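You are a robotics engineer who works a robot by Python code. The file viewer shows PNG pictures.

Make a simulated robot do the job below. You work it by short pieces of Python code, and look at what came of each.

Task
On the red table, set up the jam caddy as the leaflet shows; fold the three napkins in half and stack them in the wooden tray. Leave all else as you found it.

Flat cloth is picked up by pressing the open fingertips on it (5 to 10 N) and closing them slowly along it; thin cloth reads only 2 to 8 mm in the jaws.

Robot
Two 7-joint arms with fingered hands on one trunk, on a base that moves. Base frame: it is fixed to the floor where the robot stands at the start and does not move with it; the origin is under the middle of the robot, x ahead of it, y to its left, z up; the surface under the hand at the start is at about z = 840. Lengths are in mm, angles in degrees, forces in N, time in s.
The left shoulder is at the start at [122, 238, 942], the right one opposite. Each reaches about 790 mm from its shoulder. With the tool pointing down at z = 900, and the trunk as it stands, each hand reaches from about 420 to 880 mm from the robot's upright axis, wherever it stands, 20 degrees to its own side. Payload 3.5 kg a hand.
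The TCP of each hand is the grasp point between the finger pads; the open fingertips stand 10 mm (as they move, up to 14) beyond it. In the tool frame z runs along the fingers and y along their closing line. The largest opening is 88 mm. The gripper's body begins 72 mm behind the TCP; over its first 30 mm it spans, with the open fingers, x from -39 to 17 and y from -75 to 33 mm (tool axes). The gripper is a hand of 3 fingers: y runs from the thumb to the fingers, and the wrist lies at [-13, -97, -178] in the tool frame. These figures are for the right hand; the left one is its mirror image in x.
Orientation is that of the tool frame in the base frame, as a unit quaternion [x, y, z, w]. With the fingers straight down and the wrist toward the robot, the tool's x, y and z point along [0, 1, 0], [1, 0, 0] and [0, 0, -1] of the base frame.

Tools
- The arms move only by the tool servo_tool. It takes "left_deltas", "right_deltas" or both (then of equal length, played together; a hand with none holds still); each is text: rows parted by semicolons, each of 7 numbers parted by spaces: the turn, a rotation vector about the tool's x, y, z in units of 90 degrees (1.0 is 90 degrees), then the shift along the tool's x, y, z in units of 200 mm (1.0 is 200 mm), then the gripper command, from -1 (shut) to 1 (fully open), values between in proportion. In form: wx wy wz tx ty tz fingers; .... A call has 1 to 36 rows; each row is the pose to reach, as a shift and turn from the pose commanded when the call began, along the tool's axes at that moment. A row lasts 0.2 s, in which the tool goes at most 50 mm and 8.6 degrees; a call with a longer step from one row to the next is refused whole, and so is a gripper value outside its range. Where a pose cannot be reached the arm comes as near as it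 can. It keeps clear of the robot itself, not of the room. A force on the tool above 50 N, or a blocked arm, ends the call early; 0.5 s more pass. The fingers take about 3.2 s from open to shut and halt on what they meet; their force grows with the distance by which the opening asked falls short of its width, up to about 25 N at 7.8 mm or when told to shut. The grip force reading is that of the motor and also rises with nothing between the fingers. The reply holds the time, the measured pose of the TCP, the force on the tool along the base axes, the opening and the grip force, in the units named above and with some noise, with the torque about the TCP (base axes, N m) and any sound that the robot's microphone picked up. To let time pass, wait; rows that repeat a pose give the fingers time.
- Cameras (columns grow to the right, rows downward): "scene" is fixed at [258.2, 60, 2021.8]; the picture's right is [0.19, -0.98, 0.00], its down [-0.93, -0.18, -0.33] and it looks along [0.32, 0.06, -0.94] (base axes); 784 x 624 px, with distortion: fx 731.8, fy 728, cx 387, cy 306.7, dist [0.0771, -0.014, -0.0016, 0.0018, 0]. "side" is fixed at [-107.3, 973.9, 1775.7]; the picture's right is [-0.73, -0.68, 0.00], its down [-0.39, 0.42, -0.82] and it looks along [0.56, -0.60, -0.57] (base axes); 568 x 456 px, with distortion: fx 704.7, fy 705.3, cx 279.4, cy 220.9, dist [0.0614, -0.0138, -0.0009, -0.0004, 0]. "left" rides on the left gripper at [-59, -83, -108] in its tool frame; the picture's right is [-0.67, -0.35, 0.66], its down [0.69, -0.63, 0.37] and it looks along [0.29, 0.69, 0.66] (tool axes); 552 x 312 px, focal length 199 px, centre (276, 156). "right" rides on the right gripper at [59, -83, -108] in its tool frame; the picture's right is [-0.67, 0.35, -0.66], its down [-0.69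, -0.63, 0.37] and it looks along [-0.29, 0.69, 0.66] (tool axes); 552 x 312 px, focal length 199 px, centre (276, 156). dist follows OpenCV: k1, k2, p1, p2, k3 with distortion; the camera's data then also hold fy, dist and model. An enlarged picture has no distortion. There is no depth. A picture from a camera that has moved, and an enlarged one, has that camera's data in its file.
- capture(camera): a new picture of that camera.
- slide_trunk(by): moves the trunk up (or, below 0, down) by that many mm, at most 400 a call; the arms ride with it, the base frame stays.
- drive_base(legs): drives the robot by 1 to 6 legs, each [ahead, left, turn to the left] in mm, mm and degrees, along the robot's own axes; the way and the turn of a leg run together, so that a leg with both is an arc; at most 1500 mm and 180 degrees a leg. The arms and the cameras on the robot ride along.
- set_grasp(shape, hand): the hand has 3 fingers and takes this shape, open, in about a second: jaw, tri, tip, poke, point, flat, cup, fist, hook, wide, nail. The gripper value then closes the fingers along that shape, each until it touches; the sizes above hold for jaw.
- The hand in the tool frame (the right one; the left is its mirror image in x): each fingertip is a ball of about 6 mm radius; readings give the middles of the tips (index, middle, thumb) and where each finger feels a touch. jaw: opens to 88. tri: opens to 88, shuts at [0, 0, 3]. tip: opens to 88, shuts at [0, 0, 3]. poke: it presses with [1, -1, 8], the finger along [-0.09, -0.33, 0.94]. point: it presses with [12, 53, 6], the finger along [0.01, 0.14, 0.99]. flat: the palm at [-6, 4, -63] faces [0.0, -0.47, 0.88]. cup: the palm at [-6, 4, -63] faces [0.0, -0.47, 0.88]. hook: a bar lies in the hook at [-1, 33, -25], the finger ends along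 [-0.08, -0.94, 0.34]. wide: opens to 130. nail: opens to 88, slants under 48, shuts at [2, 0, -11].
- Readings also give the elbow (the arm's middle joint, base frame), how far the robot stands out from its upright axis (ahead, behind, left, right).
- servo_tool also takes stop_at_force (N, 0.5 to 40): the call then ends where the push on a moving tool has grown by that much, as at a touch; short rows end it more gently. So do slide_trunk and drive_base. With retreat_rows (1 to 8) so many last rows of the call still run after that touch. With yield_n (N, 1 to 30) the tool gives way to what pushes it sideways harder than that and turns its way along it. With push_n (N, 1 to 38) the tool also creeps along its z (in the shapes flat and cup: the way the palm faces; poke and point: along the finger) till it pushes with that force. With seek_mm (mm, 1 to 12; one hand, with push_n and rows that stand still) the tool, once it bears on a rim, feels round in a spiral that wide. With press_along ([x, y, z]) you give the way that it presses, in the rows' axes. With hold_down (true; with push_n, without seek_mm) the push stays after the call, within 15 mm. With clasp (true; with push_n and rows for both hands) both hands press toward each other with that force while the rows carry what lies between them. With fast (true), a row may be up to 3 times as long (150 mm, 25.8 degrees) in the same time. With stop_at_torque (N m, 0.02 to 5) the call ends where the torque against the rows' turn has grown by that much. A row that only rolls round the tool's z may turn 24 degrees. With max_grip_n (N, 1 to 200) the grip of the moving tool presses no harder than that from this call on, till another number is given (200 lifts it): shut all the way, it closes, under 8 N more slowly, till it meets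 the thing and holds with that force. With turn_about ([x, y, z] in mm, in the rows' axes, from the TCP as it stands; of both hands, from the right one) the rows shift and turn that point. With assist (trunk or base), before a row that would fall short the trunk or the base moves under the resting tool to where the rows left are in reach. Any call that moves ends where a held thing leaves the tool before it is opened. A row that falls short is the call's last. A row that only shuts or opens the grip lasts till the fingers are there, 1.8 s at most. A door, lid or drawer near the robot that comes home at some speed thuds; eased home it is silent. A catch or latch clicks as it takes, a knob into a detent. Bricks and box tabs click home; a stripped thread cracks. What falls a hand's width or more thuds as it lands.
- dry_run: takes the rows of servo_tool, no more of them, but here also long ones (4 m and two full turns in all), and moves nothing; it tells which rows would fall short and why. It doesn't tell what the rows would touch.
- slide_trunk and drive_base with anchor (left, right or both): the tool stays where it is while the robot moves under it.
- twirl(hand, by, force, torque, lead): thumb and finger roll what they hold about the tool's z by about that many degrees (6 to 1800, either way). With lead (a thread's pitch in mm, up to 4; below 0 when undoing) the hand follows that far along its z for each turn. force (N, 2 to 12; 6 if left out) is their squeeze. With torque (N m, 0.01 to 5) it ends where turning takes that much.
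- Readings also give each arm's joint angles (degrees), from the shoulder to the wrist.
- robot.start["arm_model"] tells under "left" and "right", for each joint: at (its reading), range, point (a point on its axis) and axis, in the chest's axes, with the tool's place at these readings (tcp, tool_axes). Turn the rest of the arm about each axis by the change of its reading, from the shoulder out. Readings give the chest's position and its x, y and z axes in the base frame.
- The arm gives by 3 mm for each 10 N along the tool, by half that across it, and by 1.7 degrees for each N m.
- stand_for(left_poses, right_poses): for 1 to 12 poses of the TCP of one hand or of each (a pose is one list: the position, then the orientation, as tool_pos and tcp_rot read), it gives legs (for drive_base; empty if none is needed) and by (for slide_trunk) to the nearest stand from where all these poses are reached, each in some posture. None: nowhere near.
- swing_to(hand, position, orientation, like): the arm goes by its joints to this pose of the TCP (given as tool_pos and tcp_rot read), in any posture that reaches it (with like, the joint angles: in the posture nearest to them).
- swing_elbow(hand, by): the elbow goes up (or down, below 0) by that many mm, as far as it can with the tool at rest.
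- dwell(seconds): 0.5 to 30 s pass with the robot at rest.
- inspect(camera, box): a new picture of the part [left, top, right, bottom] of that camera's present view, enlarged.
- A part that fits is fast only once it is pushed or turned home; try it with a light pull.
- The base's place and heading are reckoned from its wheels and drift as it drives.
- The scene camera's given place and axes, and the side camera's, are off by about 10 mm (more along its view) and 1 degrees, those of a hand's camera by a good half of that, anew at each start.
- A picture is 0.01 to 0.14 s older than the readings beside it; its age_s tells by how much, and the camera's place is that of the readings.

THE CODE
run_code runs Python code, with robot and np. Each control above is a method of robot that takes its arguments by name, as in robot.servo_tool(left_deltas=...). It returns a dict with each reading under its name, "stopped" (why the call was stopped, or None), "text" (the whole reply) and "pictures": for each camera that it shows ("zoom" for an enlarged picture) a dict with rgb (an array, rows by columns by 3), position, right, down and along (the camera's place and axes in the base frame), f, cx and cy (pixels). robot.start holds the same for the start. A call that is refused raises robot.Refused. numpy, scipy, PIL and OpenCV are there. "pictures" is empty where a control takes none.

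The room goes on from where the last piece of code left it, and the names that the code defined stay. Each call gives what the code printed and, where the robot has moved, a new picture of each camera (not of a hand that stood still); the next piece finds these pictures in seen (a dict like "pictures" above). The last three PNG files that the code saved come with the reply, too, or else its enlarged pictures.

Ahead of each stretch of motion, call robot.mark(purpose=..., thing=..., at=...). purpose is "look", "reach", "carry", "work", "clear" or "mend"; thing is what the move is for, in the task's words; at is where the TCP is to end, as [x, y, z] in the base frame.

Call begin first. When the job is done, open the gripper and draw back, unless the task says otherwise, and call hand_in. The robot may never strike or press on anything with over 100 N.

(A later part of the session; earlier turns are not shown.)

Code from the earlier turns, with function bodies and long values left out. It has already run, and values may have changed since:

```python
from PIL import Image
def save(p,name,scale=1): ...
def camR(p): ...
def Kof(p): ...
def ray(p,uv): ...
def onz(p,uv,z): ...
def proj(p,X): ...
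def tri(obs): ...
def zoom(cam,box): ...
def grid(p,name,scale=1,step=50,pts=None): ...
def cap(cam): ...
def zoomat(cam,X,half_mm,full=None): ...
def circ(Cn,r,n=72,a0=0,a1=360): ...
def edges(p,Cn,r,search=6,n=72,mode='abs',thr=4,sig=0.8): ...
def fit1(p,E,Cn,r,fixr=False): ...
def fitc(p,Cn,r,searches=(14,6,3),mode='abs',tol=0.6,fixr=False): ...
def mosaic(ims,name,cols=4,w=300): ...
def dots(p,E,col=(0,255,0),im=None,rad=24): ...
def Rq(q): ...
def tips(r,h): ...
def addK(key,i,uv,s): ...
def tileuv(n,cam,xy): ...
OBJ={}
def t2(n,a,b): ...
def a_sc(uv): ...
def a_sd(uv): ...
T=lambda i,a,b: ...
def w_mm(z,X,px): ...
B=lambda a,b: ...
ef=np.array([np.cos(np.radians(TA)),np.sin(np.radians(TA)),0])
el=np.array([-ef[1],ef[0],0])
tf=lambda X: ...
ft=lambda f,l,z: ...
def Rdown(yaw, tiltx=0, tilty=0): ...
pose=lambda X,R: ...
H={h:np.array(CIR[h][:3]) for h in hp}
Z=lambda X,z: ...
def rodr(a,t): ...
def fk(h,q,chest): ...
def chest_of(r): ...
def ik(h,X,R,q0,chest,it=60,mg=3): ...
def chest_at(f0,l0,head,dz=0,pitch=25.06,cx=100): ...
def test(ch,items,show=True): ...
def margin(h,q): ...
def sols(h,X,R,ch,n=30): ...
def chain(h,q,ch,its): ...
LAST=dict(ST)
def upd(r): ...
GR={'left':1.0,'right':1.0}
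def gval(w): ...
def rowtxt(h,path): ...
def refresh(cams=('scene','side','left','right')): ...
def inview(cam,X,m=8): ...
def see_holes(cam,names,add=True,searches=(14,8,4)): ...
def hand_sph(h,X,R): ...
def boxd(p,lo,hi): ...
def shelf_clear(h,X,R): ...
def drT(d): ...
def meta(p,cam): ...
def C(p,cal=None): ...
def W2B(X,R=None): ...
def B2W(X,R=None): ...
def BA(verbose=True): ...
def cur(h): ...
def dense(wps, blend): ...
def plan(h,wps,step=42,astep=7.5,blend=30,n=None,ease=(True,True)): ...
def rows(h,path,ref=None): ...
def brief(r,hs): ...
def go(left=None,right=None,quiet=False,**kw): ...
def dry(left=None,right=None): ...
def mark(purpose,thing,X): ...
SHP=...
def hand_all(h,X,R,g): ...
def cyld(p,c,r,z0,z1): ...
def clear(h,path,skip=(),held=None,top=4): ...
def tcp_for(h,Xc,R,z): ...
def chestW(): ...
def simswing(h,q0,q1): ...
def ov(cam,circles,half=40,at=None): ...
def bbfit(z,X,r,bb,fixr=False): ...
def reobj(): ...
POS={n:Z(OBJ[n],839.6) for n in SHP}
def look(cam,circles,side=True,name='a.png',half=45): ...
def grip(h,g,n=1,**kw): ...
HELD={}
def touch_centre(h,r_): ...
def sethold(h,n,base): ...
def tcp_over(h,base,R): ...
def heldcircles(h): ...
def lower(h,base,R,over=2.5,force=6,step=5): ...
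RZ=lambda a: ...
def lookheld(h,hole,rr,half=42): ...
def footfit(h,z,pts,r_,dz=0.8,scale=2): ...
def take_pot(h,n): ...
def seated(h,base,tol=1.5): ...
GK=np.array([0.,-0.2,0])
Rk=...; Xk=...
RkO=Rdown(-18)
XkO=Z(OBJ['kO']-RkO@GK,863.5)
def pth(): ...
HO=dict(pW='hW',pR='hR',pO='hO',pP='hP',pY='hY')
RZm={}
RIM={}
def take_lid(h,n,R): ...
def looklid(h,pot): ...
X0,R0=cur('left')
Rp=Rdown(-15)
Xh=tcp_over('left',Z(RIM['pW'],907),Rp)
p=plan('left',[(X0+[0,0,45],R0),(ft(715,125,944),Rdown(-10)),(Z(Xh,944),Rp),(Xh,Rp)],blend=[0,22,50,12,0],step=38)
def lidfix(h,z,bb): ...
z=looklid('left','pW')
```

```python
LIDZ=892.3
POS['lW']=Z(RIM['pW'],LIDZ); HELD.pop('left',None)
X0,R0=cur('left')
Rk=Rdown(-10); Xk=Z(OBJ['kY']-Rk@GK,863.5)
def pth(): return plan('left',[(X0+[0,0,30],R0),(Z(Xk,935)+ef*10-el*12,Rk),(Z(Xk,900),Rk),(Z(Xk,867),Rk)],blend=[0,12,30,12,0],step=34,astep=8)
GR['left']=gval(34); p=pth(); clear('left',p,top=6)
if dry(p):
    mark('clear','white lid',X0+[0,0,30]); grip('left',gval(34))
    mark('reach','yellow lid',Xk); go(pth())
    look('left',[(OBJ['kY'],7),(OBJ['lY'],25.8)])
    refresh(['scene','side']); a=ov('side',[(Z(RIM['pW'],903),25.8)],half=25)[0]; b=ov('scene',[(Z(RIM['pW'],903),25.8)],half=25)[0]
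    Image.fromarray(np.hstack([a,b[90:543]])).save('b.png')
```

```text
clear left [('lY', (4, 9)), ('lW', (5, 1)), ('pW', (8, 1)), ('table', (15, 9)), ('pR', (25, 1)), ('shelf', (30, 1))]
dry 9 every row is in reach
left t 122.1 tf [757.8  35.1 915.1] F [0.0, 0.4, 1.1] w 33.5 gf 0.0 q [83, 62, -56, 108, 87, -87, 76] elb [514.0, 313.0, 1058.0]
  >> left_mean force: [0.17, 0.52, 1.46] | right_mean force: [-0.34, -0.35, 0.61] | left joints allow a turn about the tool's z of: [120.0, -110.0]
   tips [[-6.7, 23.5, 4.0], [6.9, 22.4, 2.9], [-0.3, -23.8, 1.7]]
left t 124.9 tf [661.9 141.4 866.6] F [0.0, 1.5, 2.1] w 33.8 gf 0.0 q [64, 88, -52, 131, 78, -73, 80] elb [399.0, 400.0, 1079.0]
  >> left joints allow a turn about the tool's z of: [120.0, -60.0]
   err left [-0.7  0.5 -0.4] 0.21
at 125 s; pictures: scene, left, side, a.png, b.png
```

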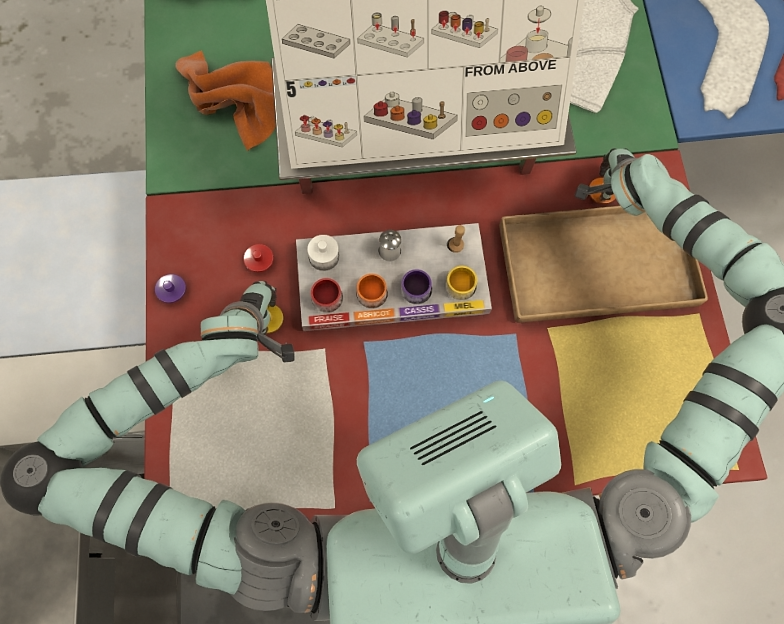

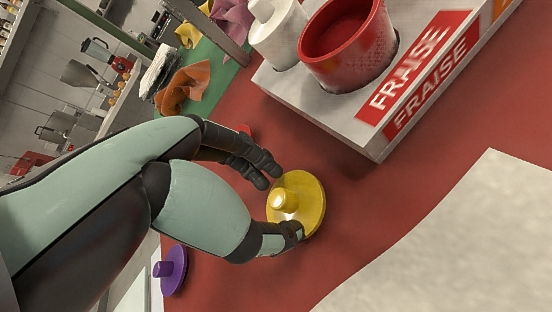

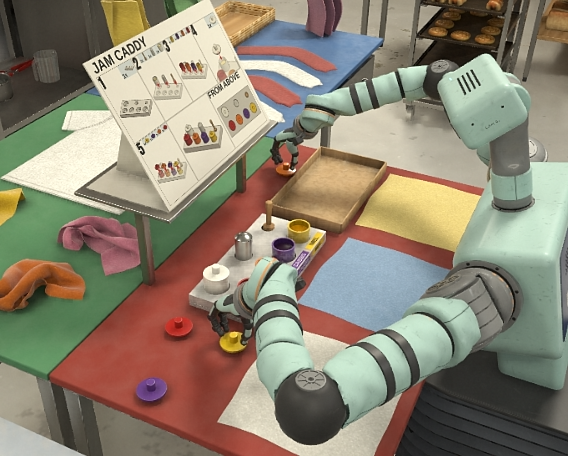

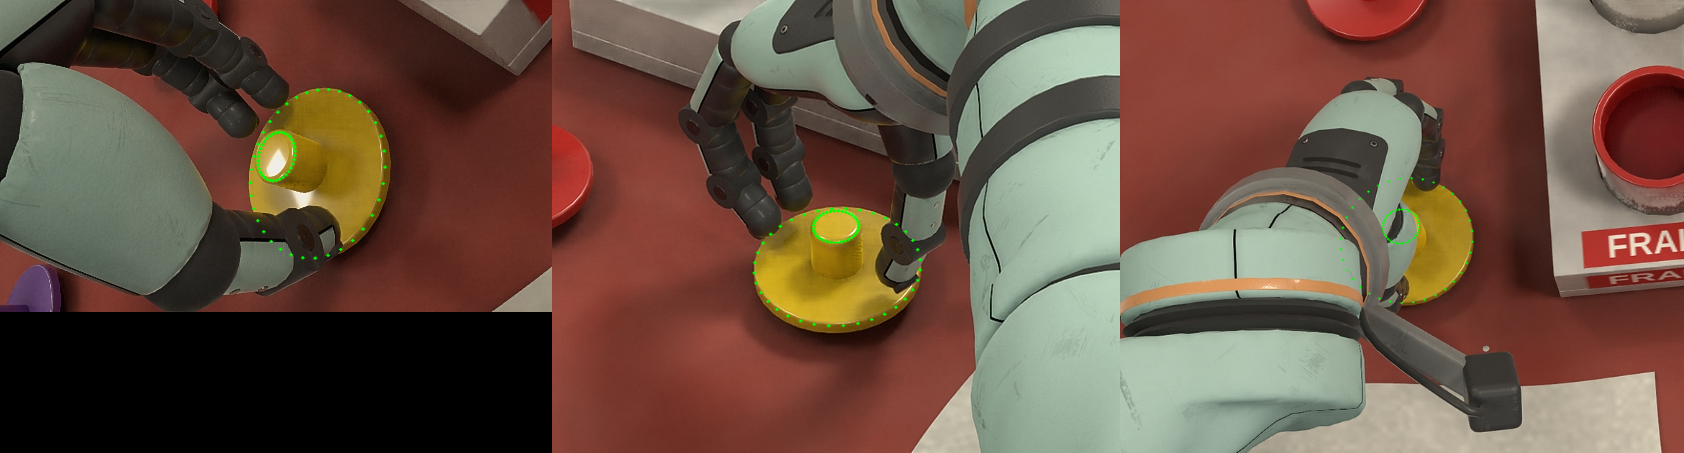

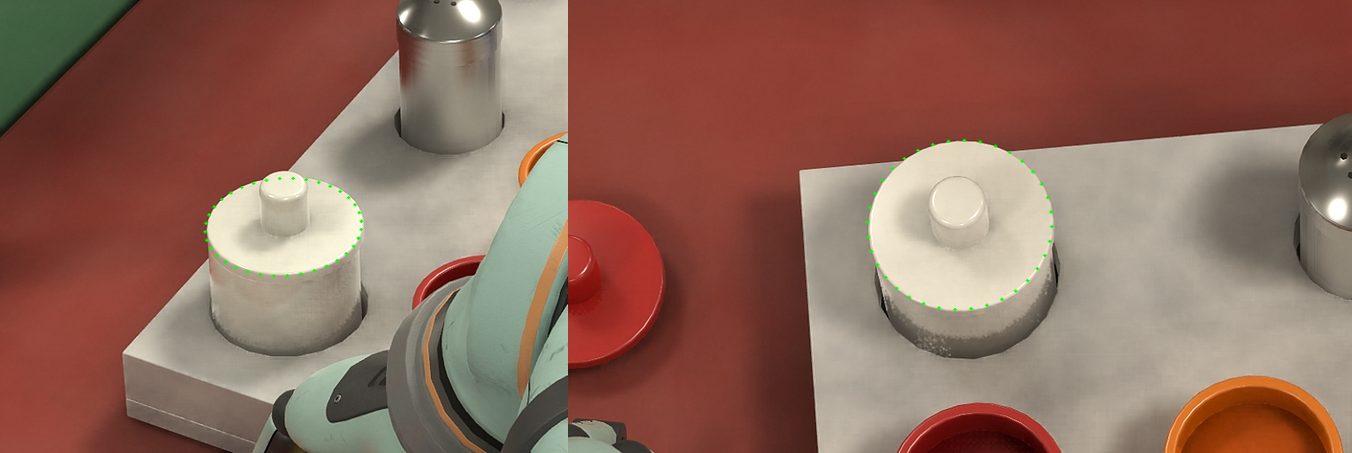

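```python
def take_lid(h,n,R):
    Xk=Z(OBJ['k'+n[1]]-R@GK,863.3)
    r=go(**{h:[(Xk,R,gval(30)),(Xk,R,gval(24)),(Xk,R,-1)]},max_grip_n=6); print(LAST[h+'_fingertips'])
    if len([t for t in r.get(h+'_touch',[]) if t])<3: print('not three touches'); return False
    c=touch_centre(h,7.6); d=c-OBJ['k'+n[1]][:2]; print('moved',d); sethold(h,n,Z(c,839.6))
    return np.linalg.norm(d)<2.5 and 5<r[h+'_gripper_width']<15
if take_lid('left','lY',Rk):
    X0,R0=cur('left'); Rp=Rdown(-30); Xh=tcp_over('left',Z(RIM['pY'],907),Rp)
    p=plan('left',[(X0+[0,0,72],R0),(ft(672,-20,946),Rdown(-20)),(Z(Xh,944),Rp),(Xh,Rp)],blend=[0,28,50,12,0],step=40)
    clear('left',p,held=HELD['left'],top=6)
    mark('carry','yellow lid',tcp_over('left',Z(RIM['pY'],LIDZ),Rp))
    if dry(p):
        go(p); print(LAST['left_fingertips']); z=looklid('left','pY')
```

```text
left t 127.1 tf [662.7 139.7 863.1] F [0.4, 1.2, 1.8] w 10.8 gf 4.5 q [64, 87, -52, 131, 76, -73, 81] elb [400.0, 400.0, 1076.0]
  >> left_mean force: [0.4, 1.21, 1.94] | left_touch: [[-5.2, 4.6, 3.0], [5.1, 6.6, 4.2], [-0.8, -7.8, 1.7]] | right_mean force: [0.49, 0.87, 0.58] | left joints allow a turn about the tool's z of: [130.0, -60.0]
   err left [ 0.6 -0.9 -0.2] 0.46
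[[-7.9, 9.2, 3.0], [7.0, 9.9, 4.3], [-1.4, -12.8, 1.0]]
touch centre [ 0.9 -0.1  0. ] res [0.1 0.3 0.3]
moved [0.6 0.1]
clear left [('table*', (5, 1)), ('pY*', (6, 13)), ('pR*', (15, 4)), ('table', (16, 1)), ('pY', (18, 13)), ('pO*', (20, 6))]
dry 13 every row is in reach
left t 130.8 tf [ 680.8 -190.4  932.3] F [1.5, 2.1, 0.2] w 9.7 gf 4.3 q [99, 32, -64, 103, 87, -96, 91] elb [580.0, 153.0, 1071.0]
  >> left_touch: [[-4.4, 5.4, 3.4], [5.2, 5.5, 3.4], [-0.4, -7.5, 2.5]] | left joints allow a turn about the tool's z of: [130.0, -80.0]
   err left [-0.6  0.6  1.8] 0.17
[[-7.1, 9.6, 2.7], [8.3, 10.1, 4.1], [-0.1, -13.6, 1.5]]
at 131 s; pictures: scene, left, side, a.png, b.png
```

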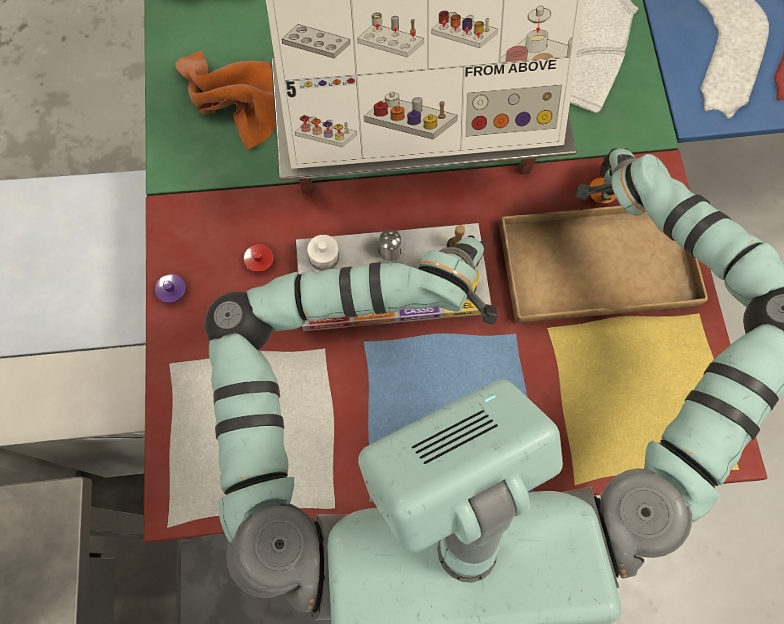

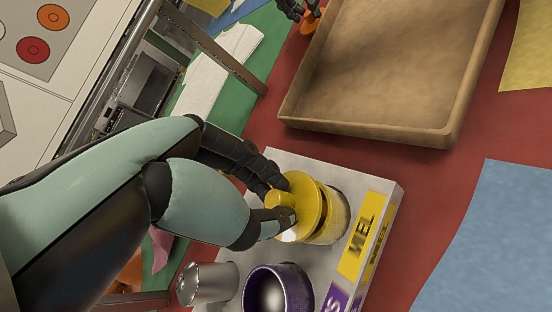

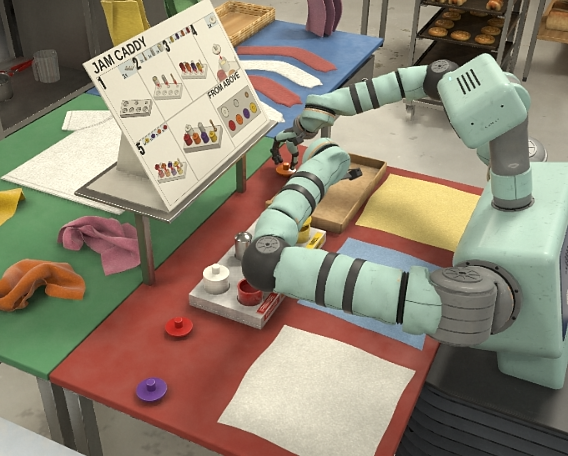

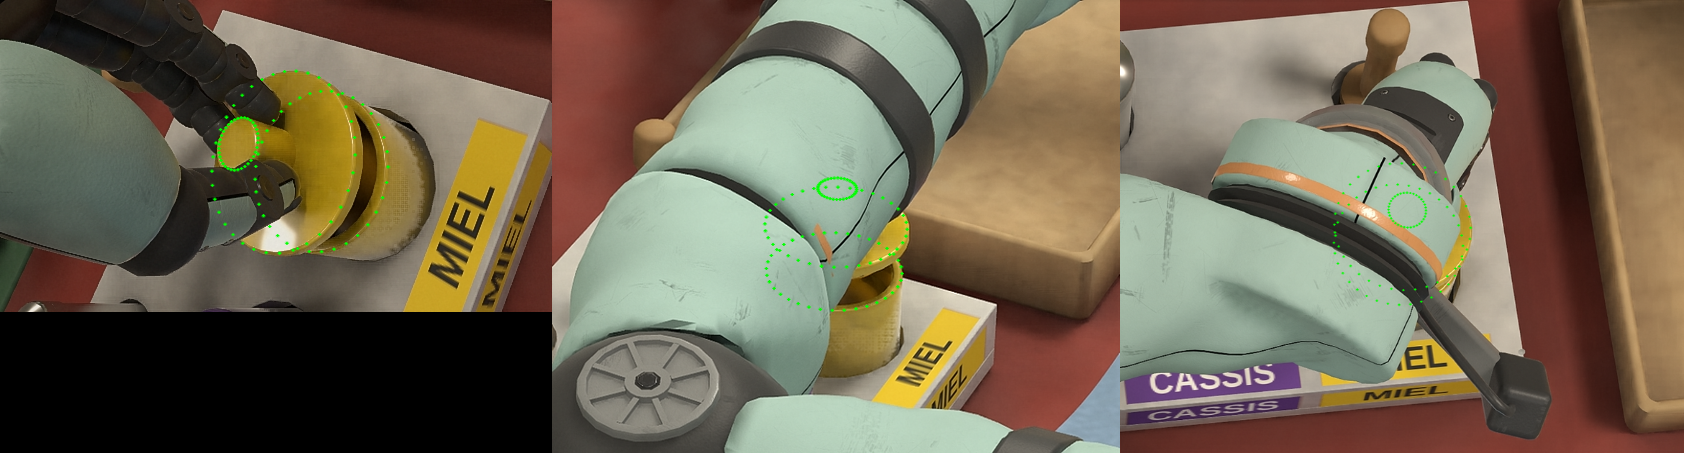

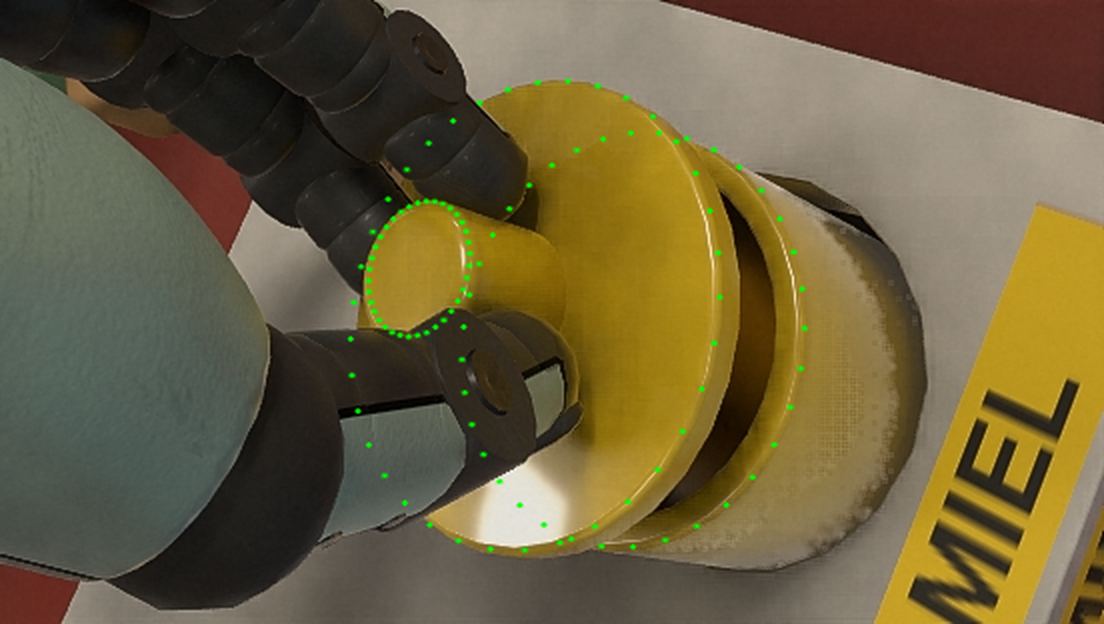

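```python
lidfix('left',z,(357,721,80,548))
r=lower('left',Z(RIM['pY'],LIDZ),Rp,over=1.8,force=5,step=3.5)
if seated('left',892,1.6):
    POS['lY']=Z(RIM['pY'],LIDZ); HELD.pop('left',None)
    X0,R0=cur('left')
    Rk=Rdown(-5); Xk=Z(OBJ['kP']-Rk@GK,863.5)
    def pth(): return plan('left',[(X0+[0,0,34],R0),(ft(672,-60,952),Rdown(-22)),(ft(690,160,942),Rdown(-10)),(Z(Xk,912),Rk),(Z(Xk,867),Rk)],blend=[0,14,40,50,22,0],step=44,astep=8)
    GR['left']=gval(34); p=pth(); clear('left',p,top=6)
    if dry(p):
        mark('clear','yellow lid',X0+[0,0,34]); grip('left',gval(34))
        mark('reach','purple lid',Xk); go(pth())
        look('left',[(OBJ['kP'],7),(OBJ['lP'],25.8)])
        a=ov('side',[(Z(RIM['pY'],903),25.8)],half=25)[0]; b=ov('scene',[(Z(RIM['pY'],903),25.8)],half=25)[0]
        Image.fromarray(np.hstack([a,b[90:543]])).save('b.png')
```

```text
fit [-0.2 -0.4  0. ] r 25.7 res [-1.6  1.  -0.2  0. ]
left t 132.5 tf [ 681.3 -190.6  915.3] F [1.0, 0.7, 4.6] w 10.1 gf 6.3 q [97, 32, -65, 103, 84, -95, 91] elb [580.0, 154.0, 1059.0]
  >> left_touch: [[-5.1, 5.6, 2.9], [6.3, 5.8, 3.1], [0.2, -7.8, 2.2]] | left joints allow a turn about the tool's z of: [130.0, -80.0]
   err left [-0.2  0.   1.3] 0.26
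base now [-0.2 -0.1 -0.5]
clear left [('lP', (4, 16)), ('lY', (6, 1)), ('pY', (9, 1)), ('table', (15, 16)), ('D', (27, 1)), ('pR', (34, 8))]
dry 16 every row is in reach
left t 134.3 tf [ 681.6 -190.5  915.6] F [0.3, 0.0, 1.5] w 33.1 gf 0.1 q [97, 32, -65, 103, 85, -95, 91] elb [580.0, 154.0, 1060.0]
  >> left_mean force: [0.42, 0.25, 1.77] | right_mean force: [1.27, 1.43, 0.35] | left joints allow a turn about the tool's z of: [130.0, -80.0]
   tips [[-7.8, 22.8, 4.5], [7.3, 23.7, 3.6], [0.7, -22.8, 1.7]]
left t 138.5 tf [732.6 303.3 865.4] F [0.9, 1.7, 1.6] w 33.5 gf 0.0 q [58, 95, -51, 103, 93, -52, 41] elb [367.0, 411.0, 1097.0]
  >> left joints allow a turn about the tool's z of: [100.0, -90.0]
   err left [ 0.  -0.4 -1.6] 0.13
at 139 s; pictures: scene, left, side, a.png, b.png
```

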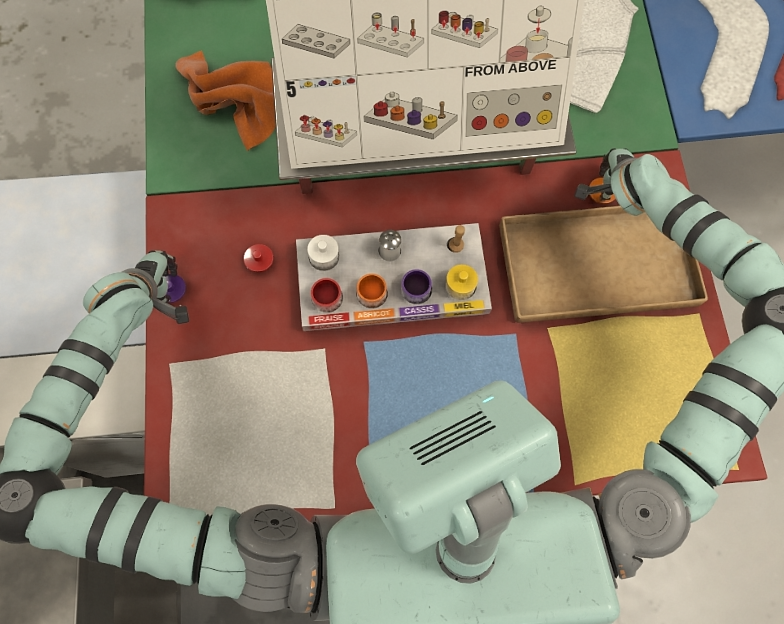

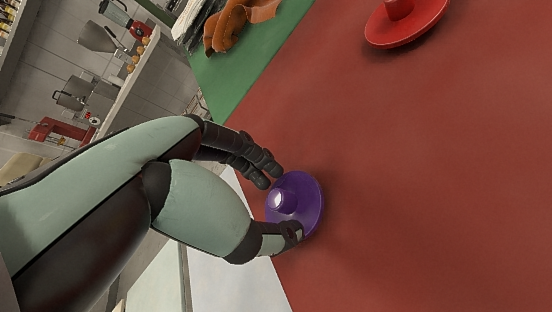

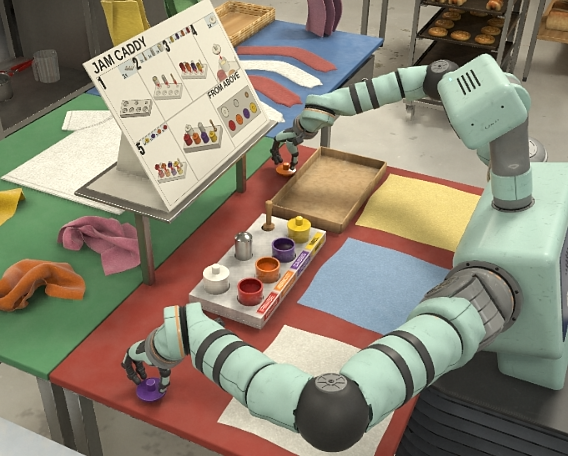

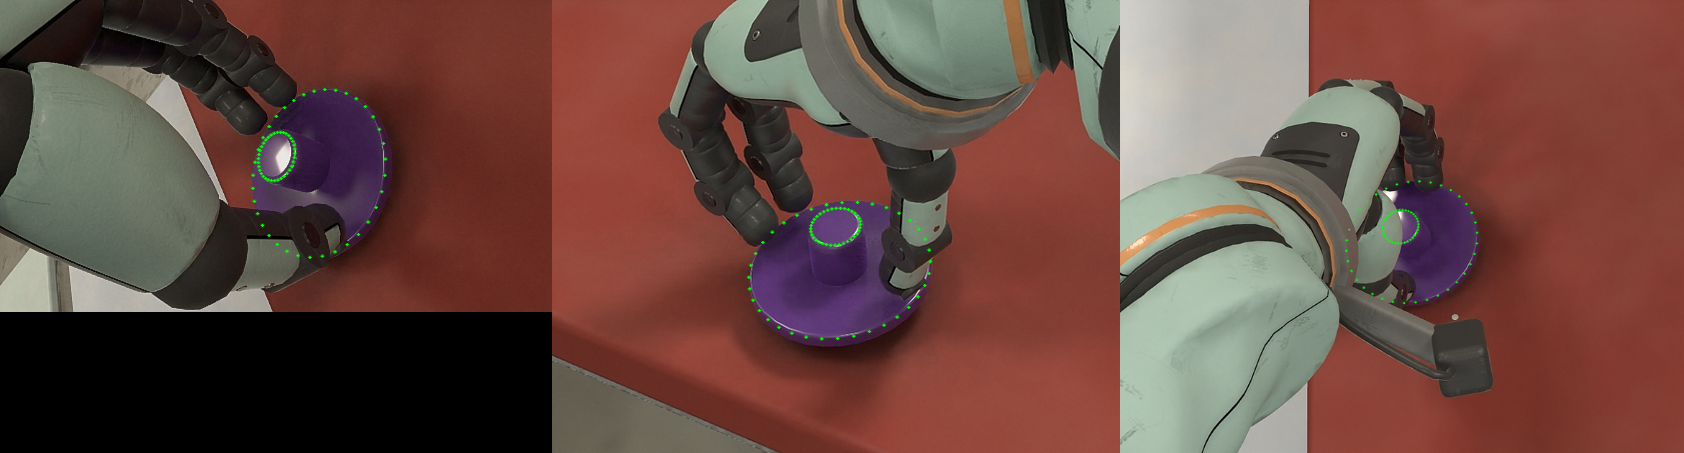

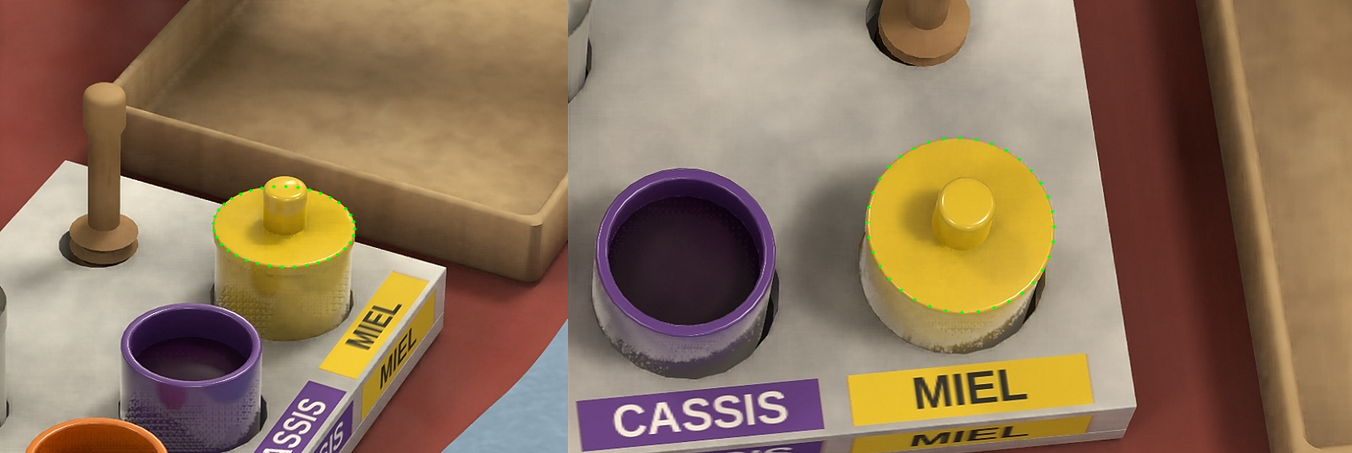

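```python
if take_lid('left','lP',Rk):
    X0,R0=cur('left'); Rp=Rdown(-22); Xh=tcp_over('left',Z(RIM['pP'],907),Rp)
    p=plan('left',[(X0+[0,0,50],R0),(ft(680,130,946),Rdown(-12)),(ft(672,-20,946),Rdown(-18)),(Z(Xh,944),Rp),(Xh,Rp)],blend=[0,28,50,40,12,0],step=42)
    clear('left',p,held=HELD['left'],top=6)
    mark('carry','purple lid',tcp_over('left',Z(RIM['pP'],LIDZ),Rp))
    if dry(p):
        go(p); print(LAST['left_fingertips']); z=looklid('left','pP')
```

```text
left t 141.0 tf [732.7 303.7 863.8] F [1.0, 0.8, 2.0] w 10.1 gf 4.6 q [58, 95, -51, 102, 93, -52, 41] elb [367.0, 411.0, 1097.0]
  >> left_mean force: [1.18, 0.95, 1.99] | left_touch: [[-5.1, 5.3, 4.2], [5.0, 6.3, 2.9], [0.1, -8.5, 2.2]] | right_mean force: [0.45, 1.04, 1.43] | left joints allow a turn about the tool's z of: [110.0, -90.0]
   err left [-0.1  0.   0.5] 0.13
[[-8.7, 7.7, 4.2], [7.2, 10.5, 2.9], [-0.2, -12.5, 2.2]]
touch centre [ 0.5 -0.3  0. ] res [0.3 0.4 0.6]
moved [-0.3  0.4]
clear left [('table*', (5, 1)), ('pP*', (6, 14)), ('table', (17, 1)), ('pP', (19, 14)), ('pO*', (20, 11)), ('pR*', (21, 8))]
dry 14 every row is in reach
left t 145.0 tf [ 683.7 -114.7  932.1] F [0.2, 0.7, 0.9] w 8.6 gf 4.6 q [96, 44, -63, 114, 89, -99, 98] elb [566.0, 217.0, 1075.0]
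  >> left_touch: [[-4.9, 5.3, 4.6], [3.5, 6.2, 3.6], [-0.8, -8.7, 3.1]] | left joints allow a turn about the tool's z of: [130.0, -90.0]
   err left [1.1 0.4 0.9] 0.18
[[-8.7, 7.7, 4.2], [7.2, 10.5, 2.9], [-0.2, -12.5, 2.2]]
at 145 s; pictures: scene, left, side, a.png, b.png
```

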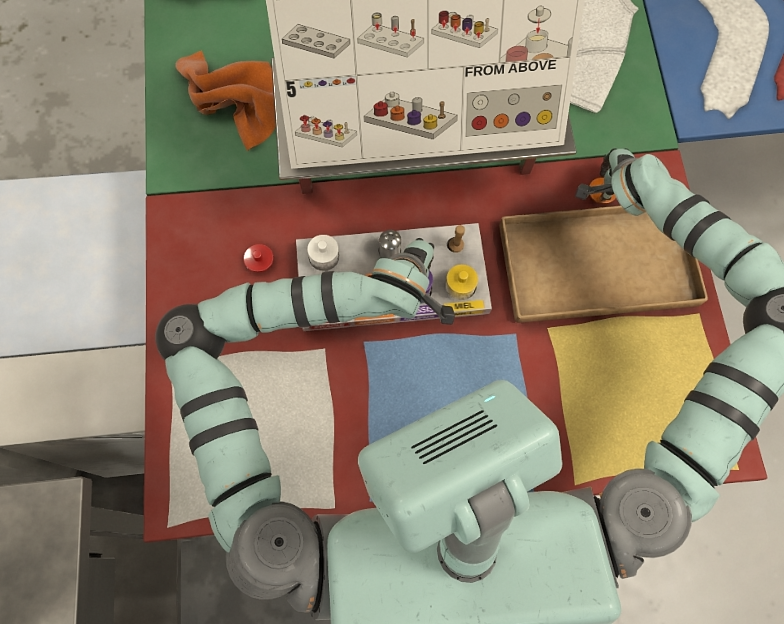

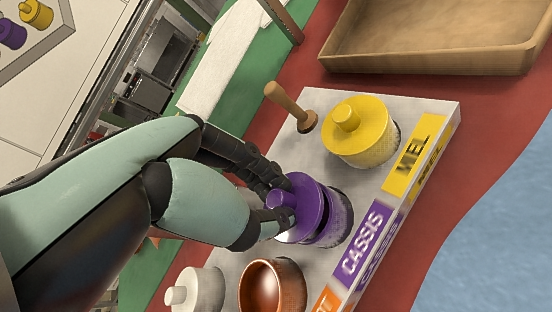

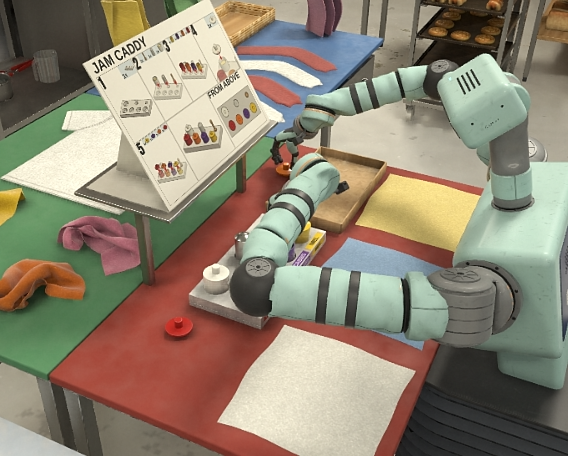

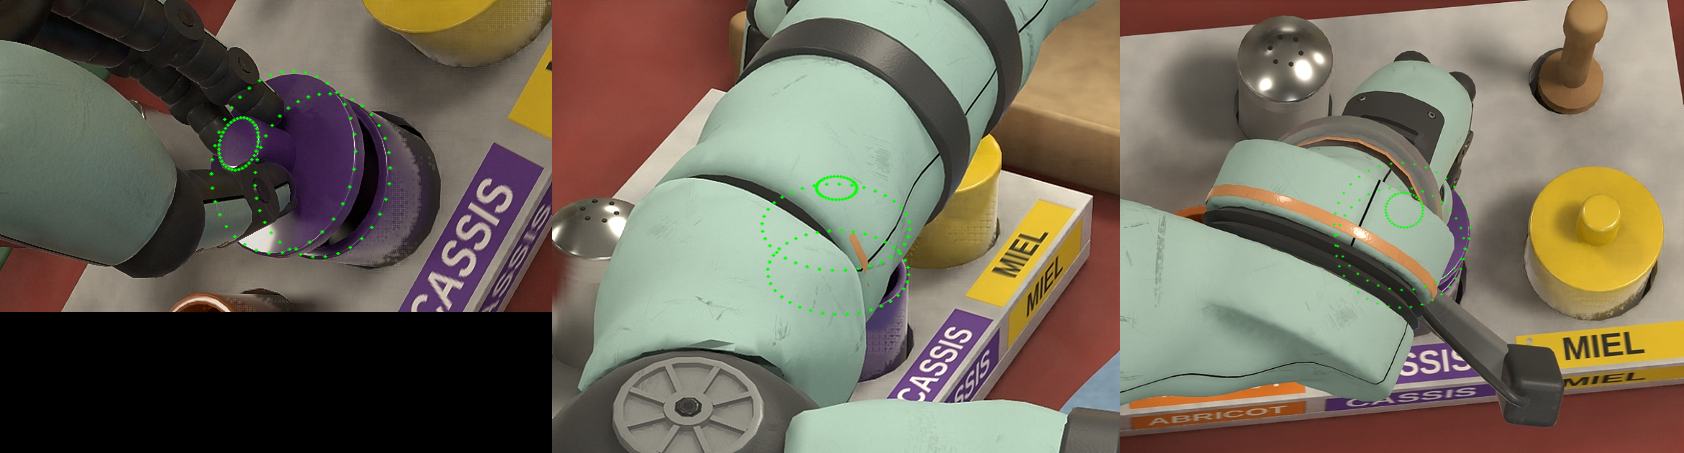

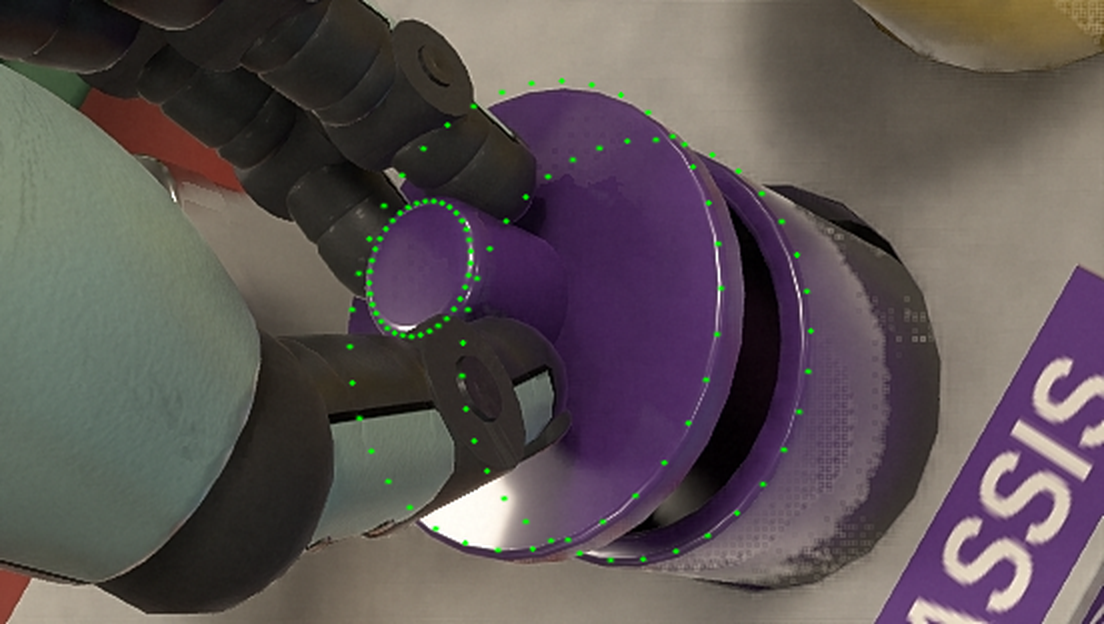

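```python
lidfix('left',z,(350,724,88,553))
r=lower('left',Z(RIM['pP'],LIDZ),Rp,over=1.8,force=5,step=3.5)
if seated('left',892,1.6):
    POS['lP']=Z(RIM['pP'],LIDZ); HELD.pop('left',None)
    X0,R0=cur('left')
    Rk=Rdown(-10); Xk=Z(OBJ['kR']-Rk@GK,863.5)
    def pth(): return plan('left',[(X0+[0,0,34],R0),(ft(680,60,948),Rdown(-15)),(Z(Xk,925),Rk),(Z(Xk,867),Rk)],blend=[0,14,50,22,0],step=42,astep=8)
    GR['left']=gval(34); p=pth(); clear('left',p,top=6)
    if dry(p):
        mark('clear','purple lid',X0+[0,0,34]); grip('left',gval(34))
        mark('reach','red lid',Xk); go(pth())
        look('left',[(OBJ['kR'],7),(OBJ['lR'],25.8)])
        a=ov('side',[(Z(RIM['pP'],903),25.8)],half=25)[0]; b=ov('scene',[(Z(RIM['pP'],903),25.8)],half=25)[0]
        refresh(['right']); c=ov('right',[(OBJ['kO'],7),(OBJ['lO'],25.8)],half=40)[0]
        Image.fromarray(np.hstack([a,b[90:543],np.pad(c,((0,141),(0,0),(0,0)))])).save('b.png')
```

```text
fit [-0.5  0.1  0. ] r 25.7 res [ 0.7 -0.8 -1.3  1.1]
left t 146.8 tf [ 682.9 -114.3  916.8] F [0.9, -0.1, 1.0] w 8.3 gf 5.2 q [94, 44, -64, 114, 87, -98, 99] elb [565.0, 219.0, 1065.0]
STOPPED stopped in row 5 (left hand): the force on the tool changed by as much as was asked; the commanded pose now lies on the row's line, as far along as the tool got
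  >> left_touch: [[-4.9, 5.7, 4.4], [4.5, 5.7, 2.4], [-1.3, -8.4, 1.5]] | left joints allow a turn about the tool's z of: [130.0, -90.0] | stopped in row 5 (left hand): the force on the tool changed by as much as was asked; the commanded pose now lies on the row's line, as far along as the tool got
   err left [-0.3  0.7  2.1] 0.27
base now [-0.3  0.6  0.3]
clear left [('lR', (4, 12)), ('lP', (7, 1)), ('pP', (10, 1)), ('table', (15, 12)), ('lW', (32, 7)), ('pR', (34, 6))]
dry 12 every row is in reach
left t 148.2 tf [ 683.1 -115.   916.2] F [0.2, 0.4, 0.2] w 32.8 gf 0.1 q [94, 44, -64, 114, 86, -98, 99] elb [566.0, 218.0, 1065.0]
  >> left_mean force: [0.4, 0.32, 0.54] | right_mean force: [-0.19, 1.39, 0.76] | left joints allow a turn about the tool's z of: [130.0, -90.0]
   tips [[-6.7, 22.7, 4.2], [7.2, 22.8, 2.3], [-0.6, -24.1, 2.8]]
left t 151.6 tf [774.1 151.9 868.4] F [1.2, 1.3, 1.1] w 33.1 gf 0.2 q [71, 74, -53, 105, 82, -72, 63] elb [458.0, 366.0, 1048.0]
  >> left joints allow a turn about the tool's z of: [120.0, -80.0]
   err left [-1.5  0.3  1.4] 0.51
at 152 s; pictures: scene, left, side, a.png, b.png
```

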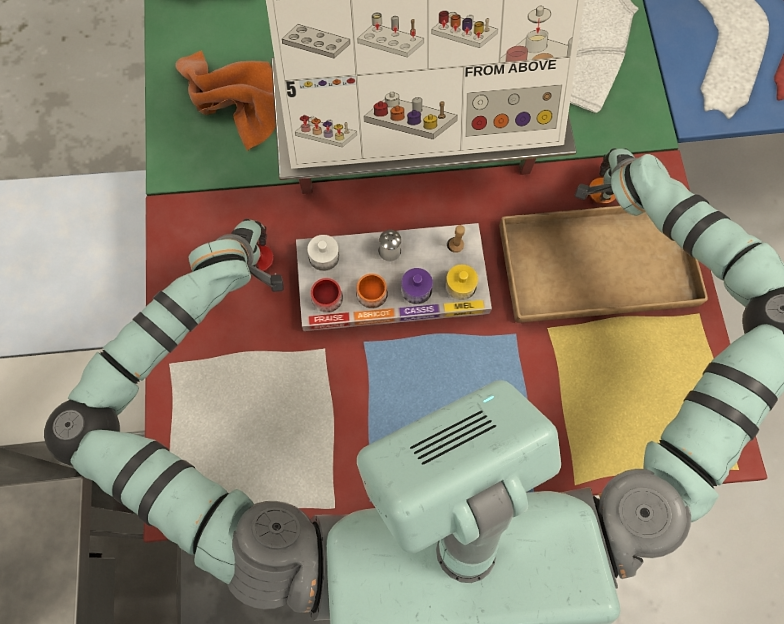

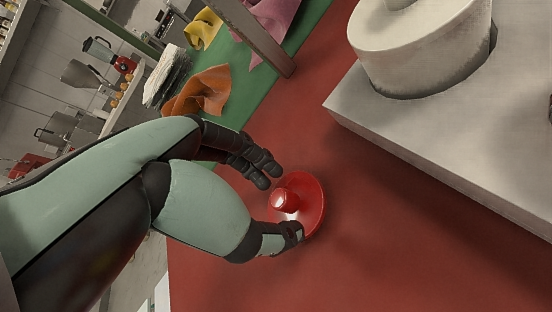

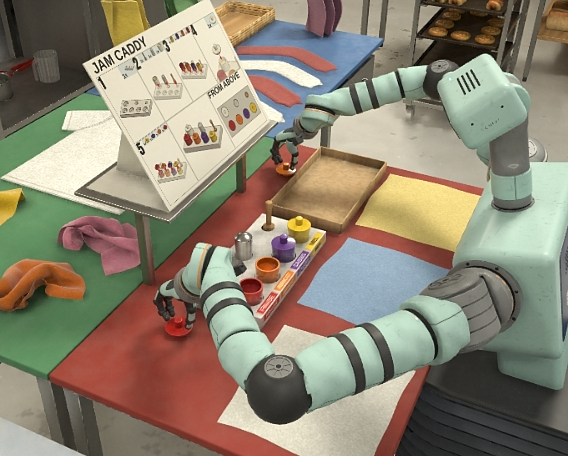

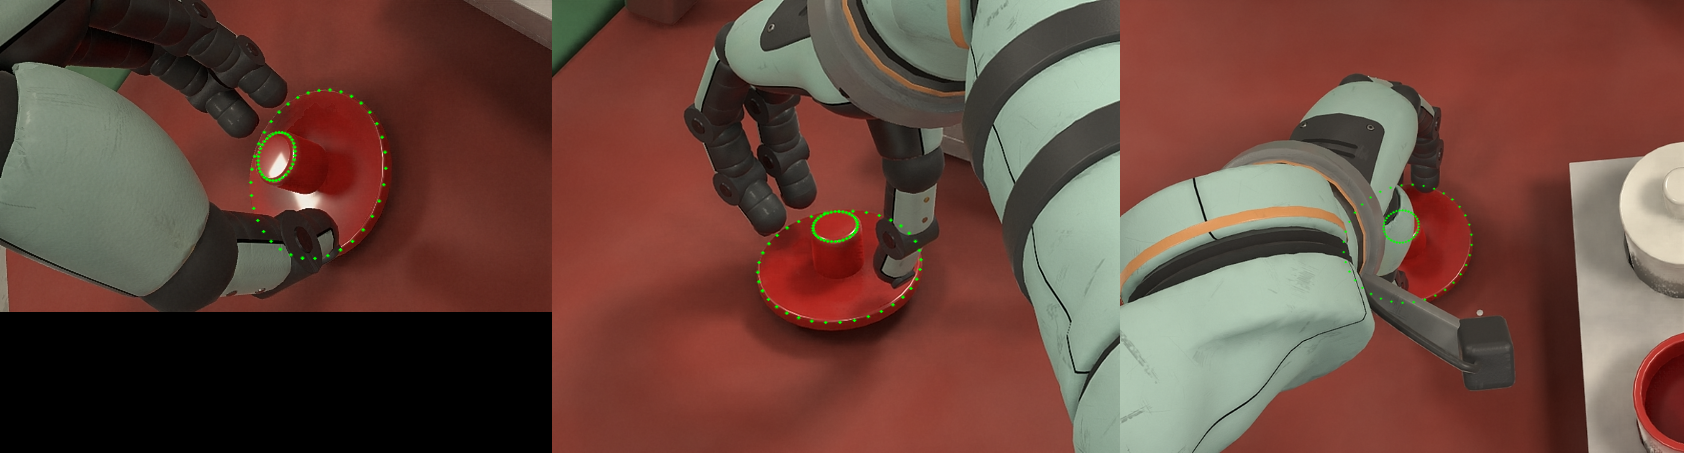

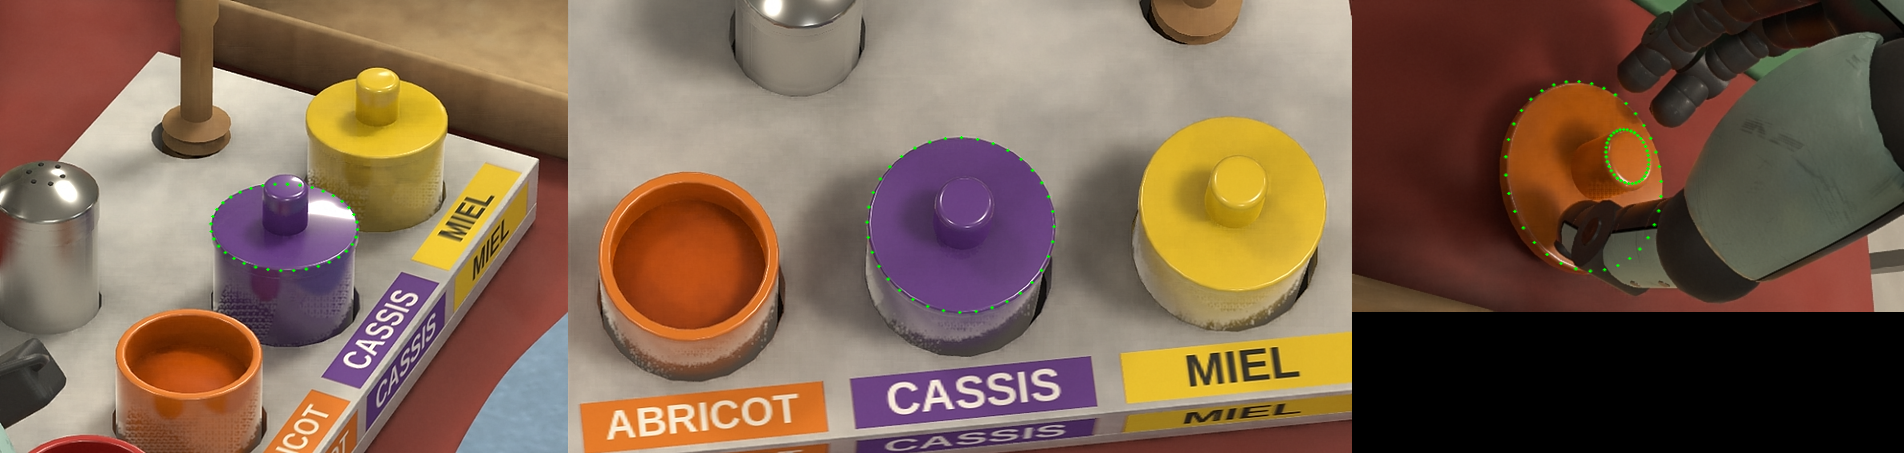

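```python
mark('reach','orange lid',XkO)
if take_lid('right','lO',RkO):
    X0,R0=cur('right'); RpO=Rdown(15); Xh=tcp_over('right',Z(RIM['pO'],907),RpO)
    p=plan('right',[(X0+[0,0,52],R0),(ft(700,-380,950),Rdown(-10)),(ft(665,-200,964),Rdown(5)),(Z(Xh,962),RpO),(Xh,RpO)],blend=[0,22,80,50,16,0],step=42)
    clear('right',p,held=HELD['right'],top=6)
    mark('carry','orange lid',tcp_over('right',Z(RIM['pO'],LIDZ),RpO))
    if dry(right=p):
        go(right=p); print(LAST['right_fingertips']); z=looklid('right','pO')
```

```text
right t 154.1 tf [ 845.9 -472.5  863.5] F [1.1, -0.1, 0.4] w 11.2 gf 5.9 q [106, 72, -104, 82, -121, 54, -131] elb [491.0, -552.0, 1137.0]
  >> left_mean force: [1.25, 1.42, 1.12] | right_mean force: [1.18, -0.33, 0.93] | right_touch: [[4.4, 7.1, 3.2], [-5.2, 6.0, 3.2], [0.7, -7.1, 2.3]] | right joints allow a turn about the tool's z of: [90.0, -20.0]
   err right [-0.1  0.3  0.2] 0.26
[[8.0, 10.2, 2.6], [-7.5, 10.8, 3.4], [1.0, -12.1, 2.0]]
touch centre [0.3 0.6 0. ] res [0.1 0.1 0.1]
moved [0.7 0.6]
clear right [('table*', (5, 1)), ('pO*', (6, 17)), ('table', (17, 1)), ('lY*', (18, 11)), ('pO', (18, 17)), ('trayF*', (19, 2))]
dry 17 every row is in reach
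right t 158.4 tf [680.6 -39.3 928.5] F [0.6, -0.6, -0.2] w 9.4 gf 5.8 q [125, 34, -94, 104, -131, 78, -112] elb [557.0, -351.0, 1195.0]
  >> right_touch: [[4.6, 6.5, 2.9], [-6.2, 6.5, 3.3], [0.5, -7.9, 3.4]] | right joints allow a turn about the tool's z of: [70.0, -40.0]
   err right [-1.  -0.2 -2.4] 0.39
[[7.4, 8.8, 3.1], [-7.9, 9.0, 3.4], [0.3, -13.1, 3.8]]
at 158 s; pictures: scene, right, side, a.png, b.png
```

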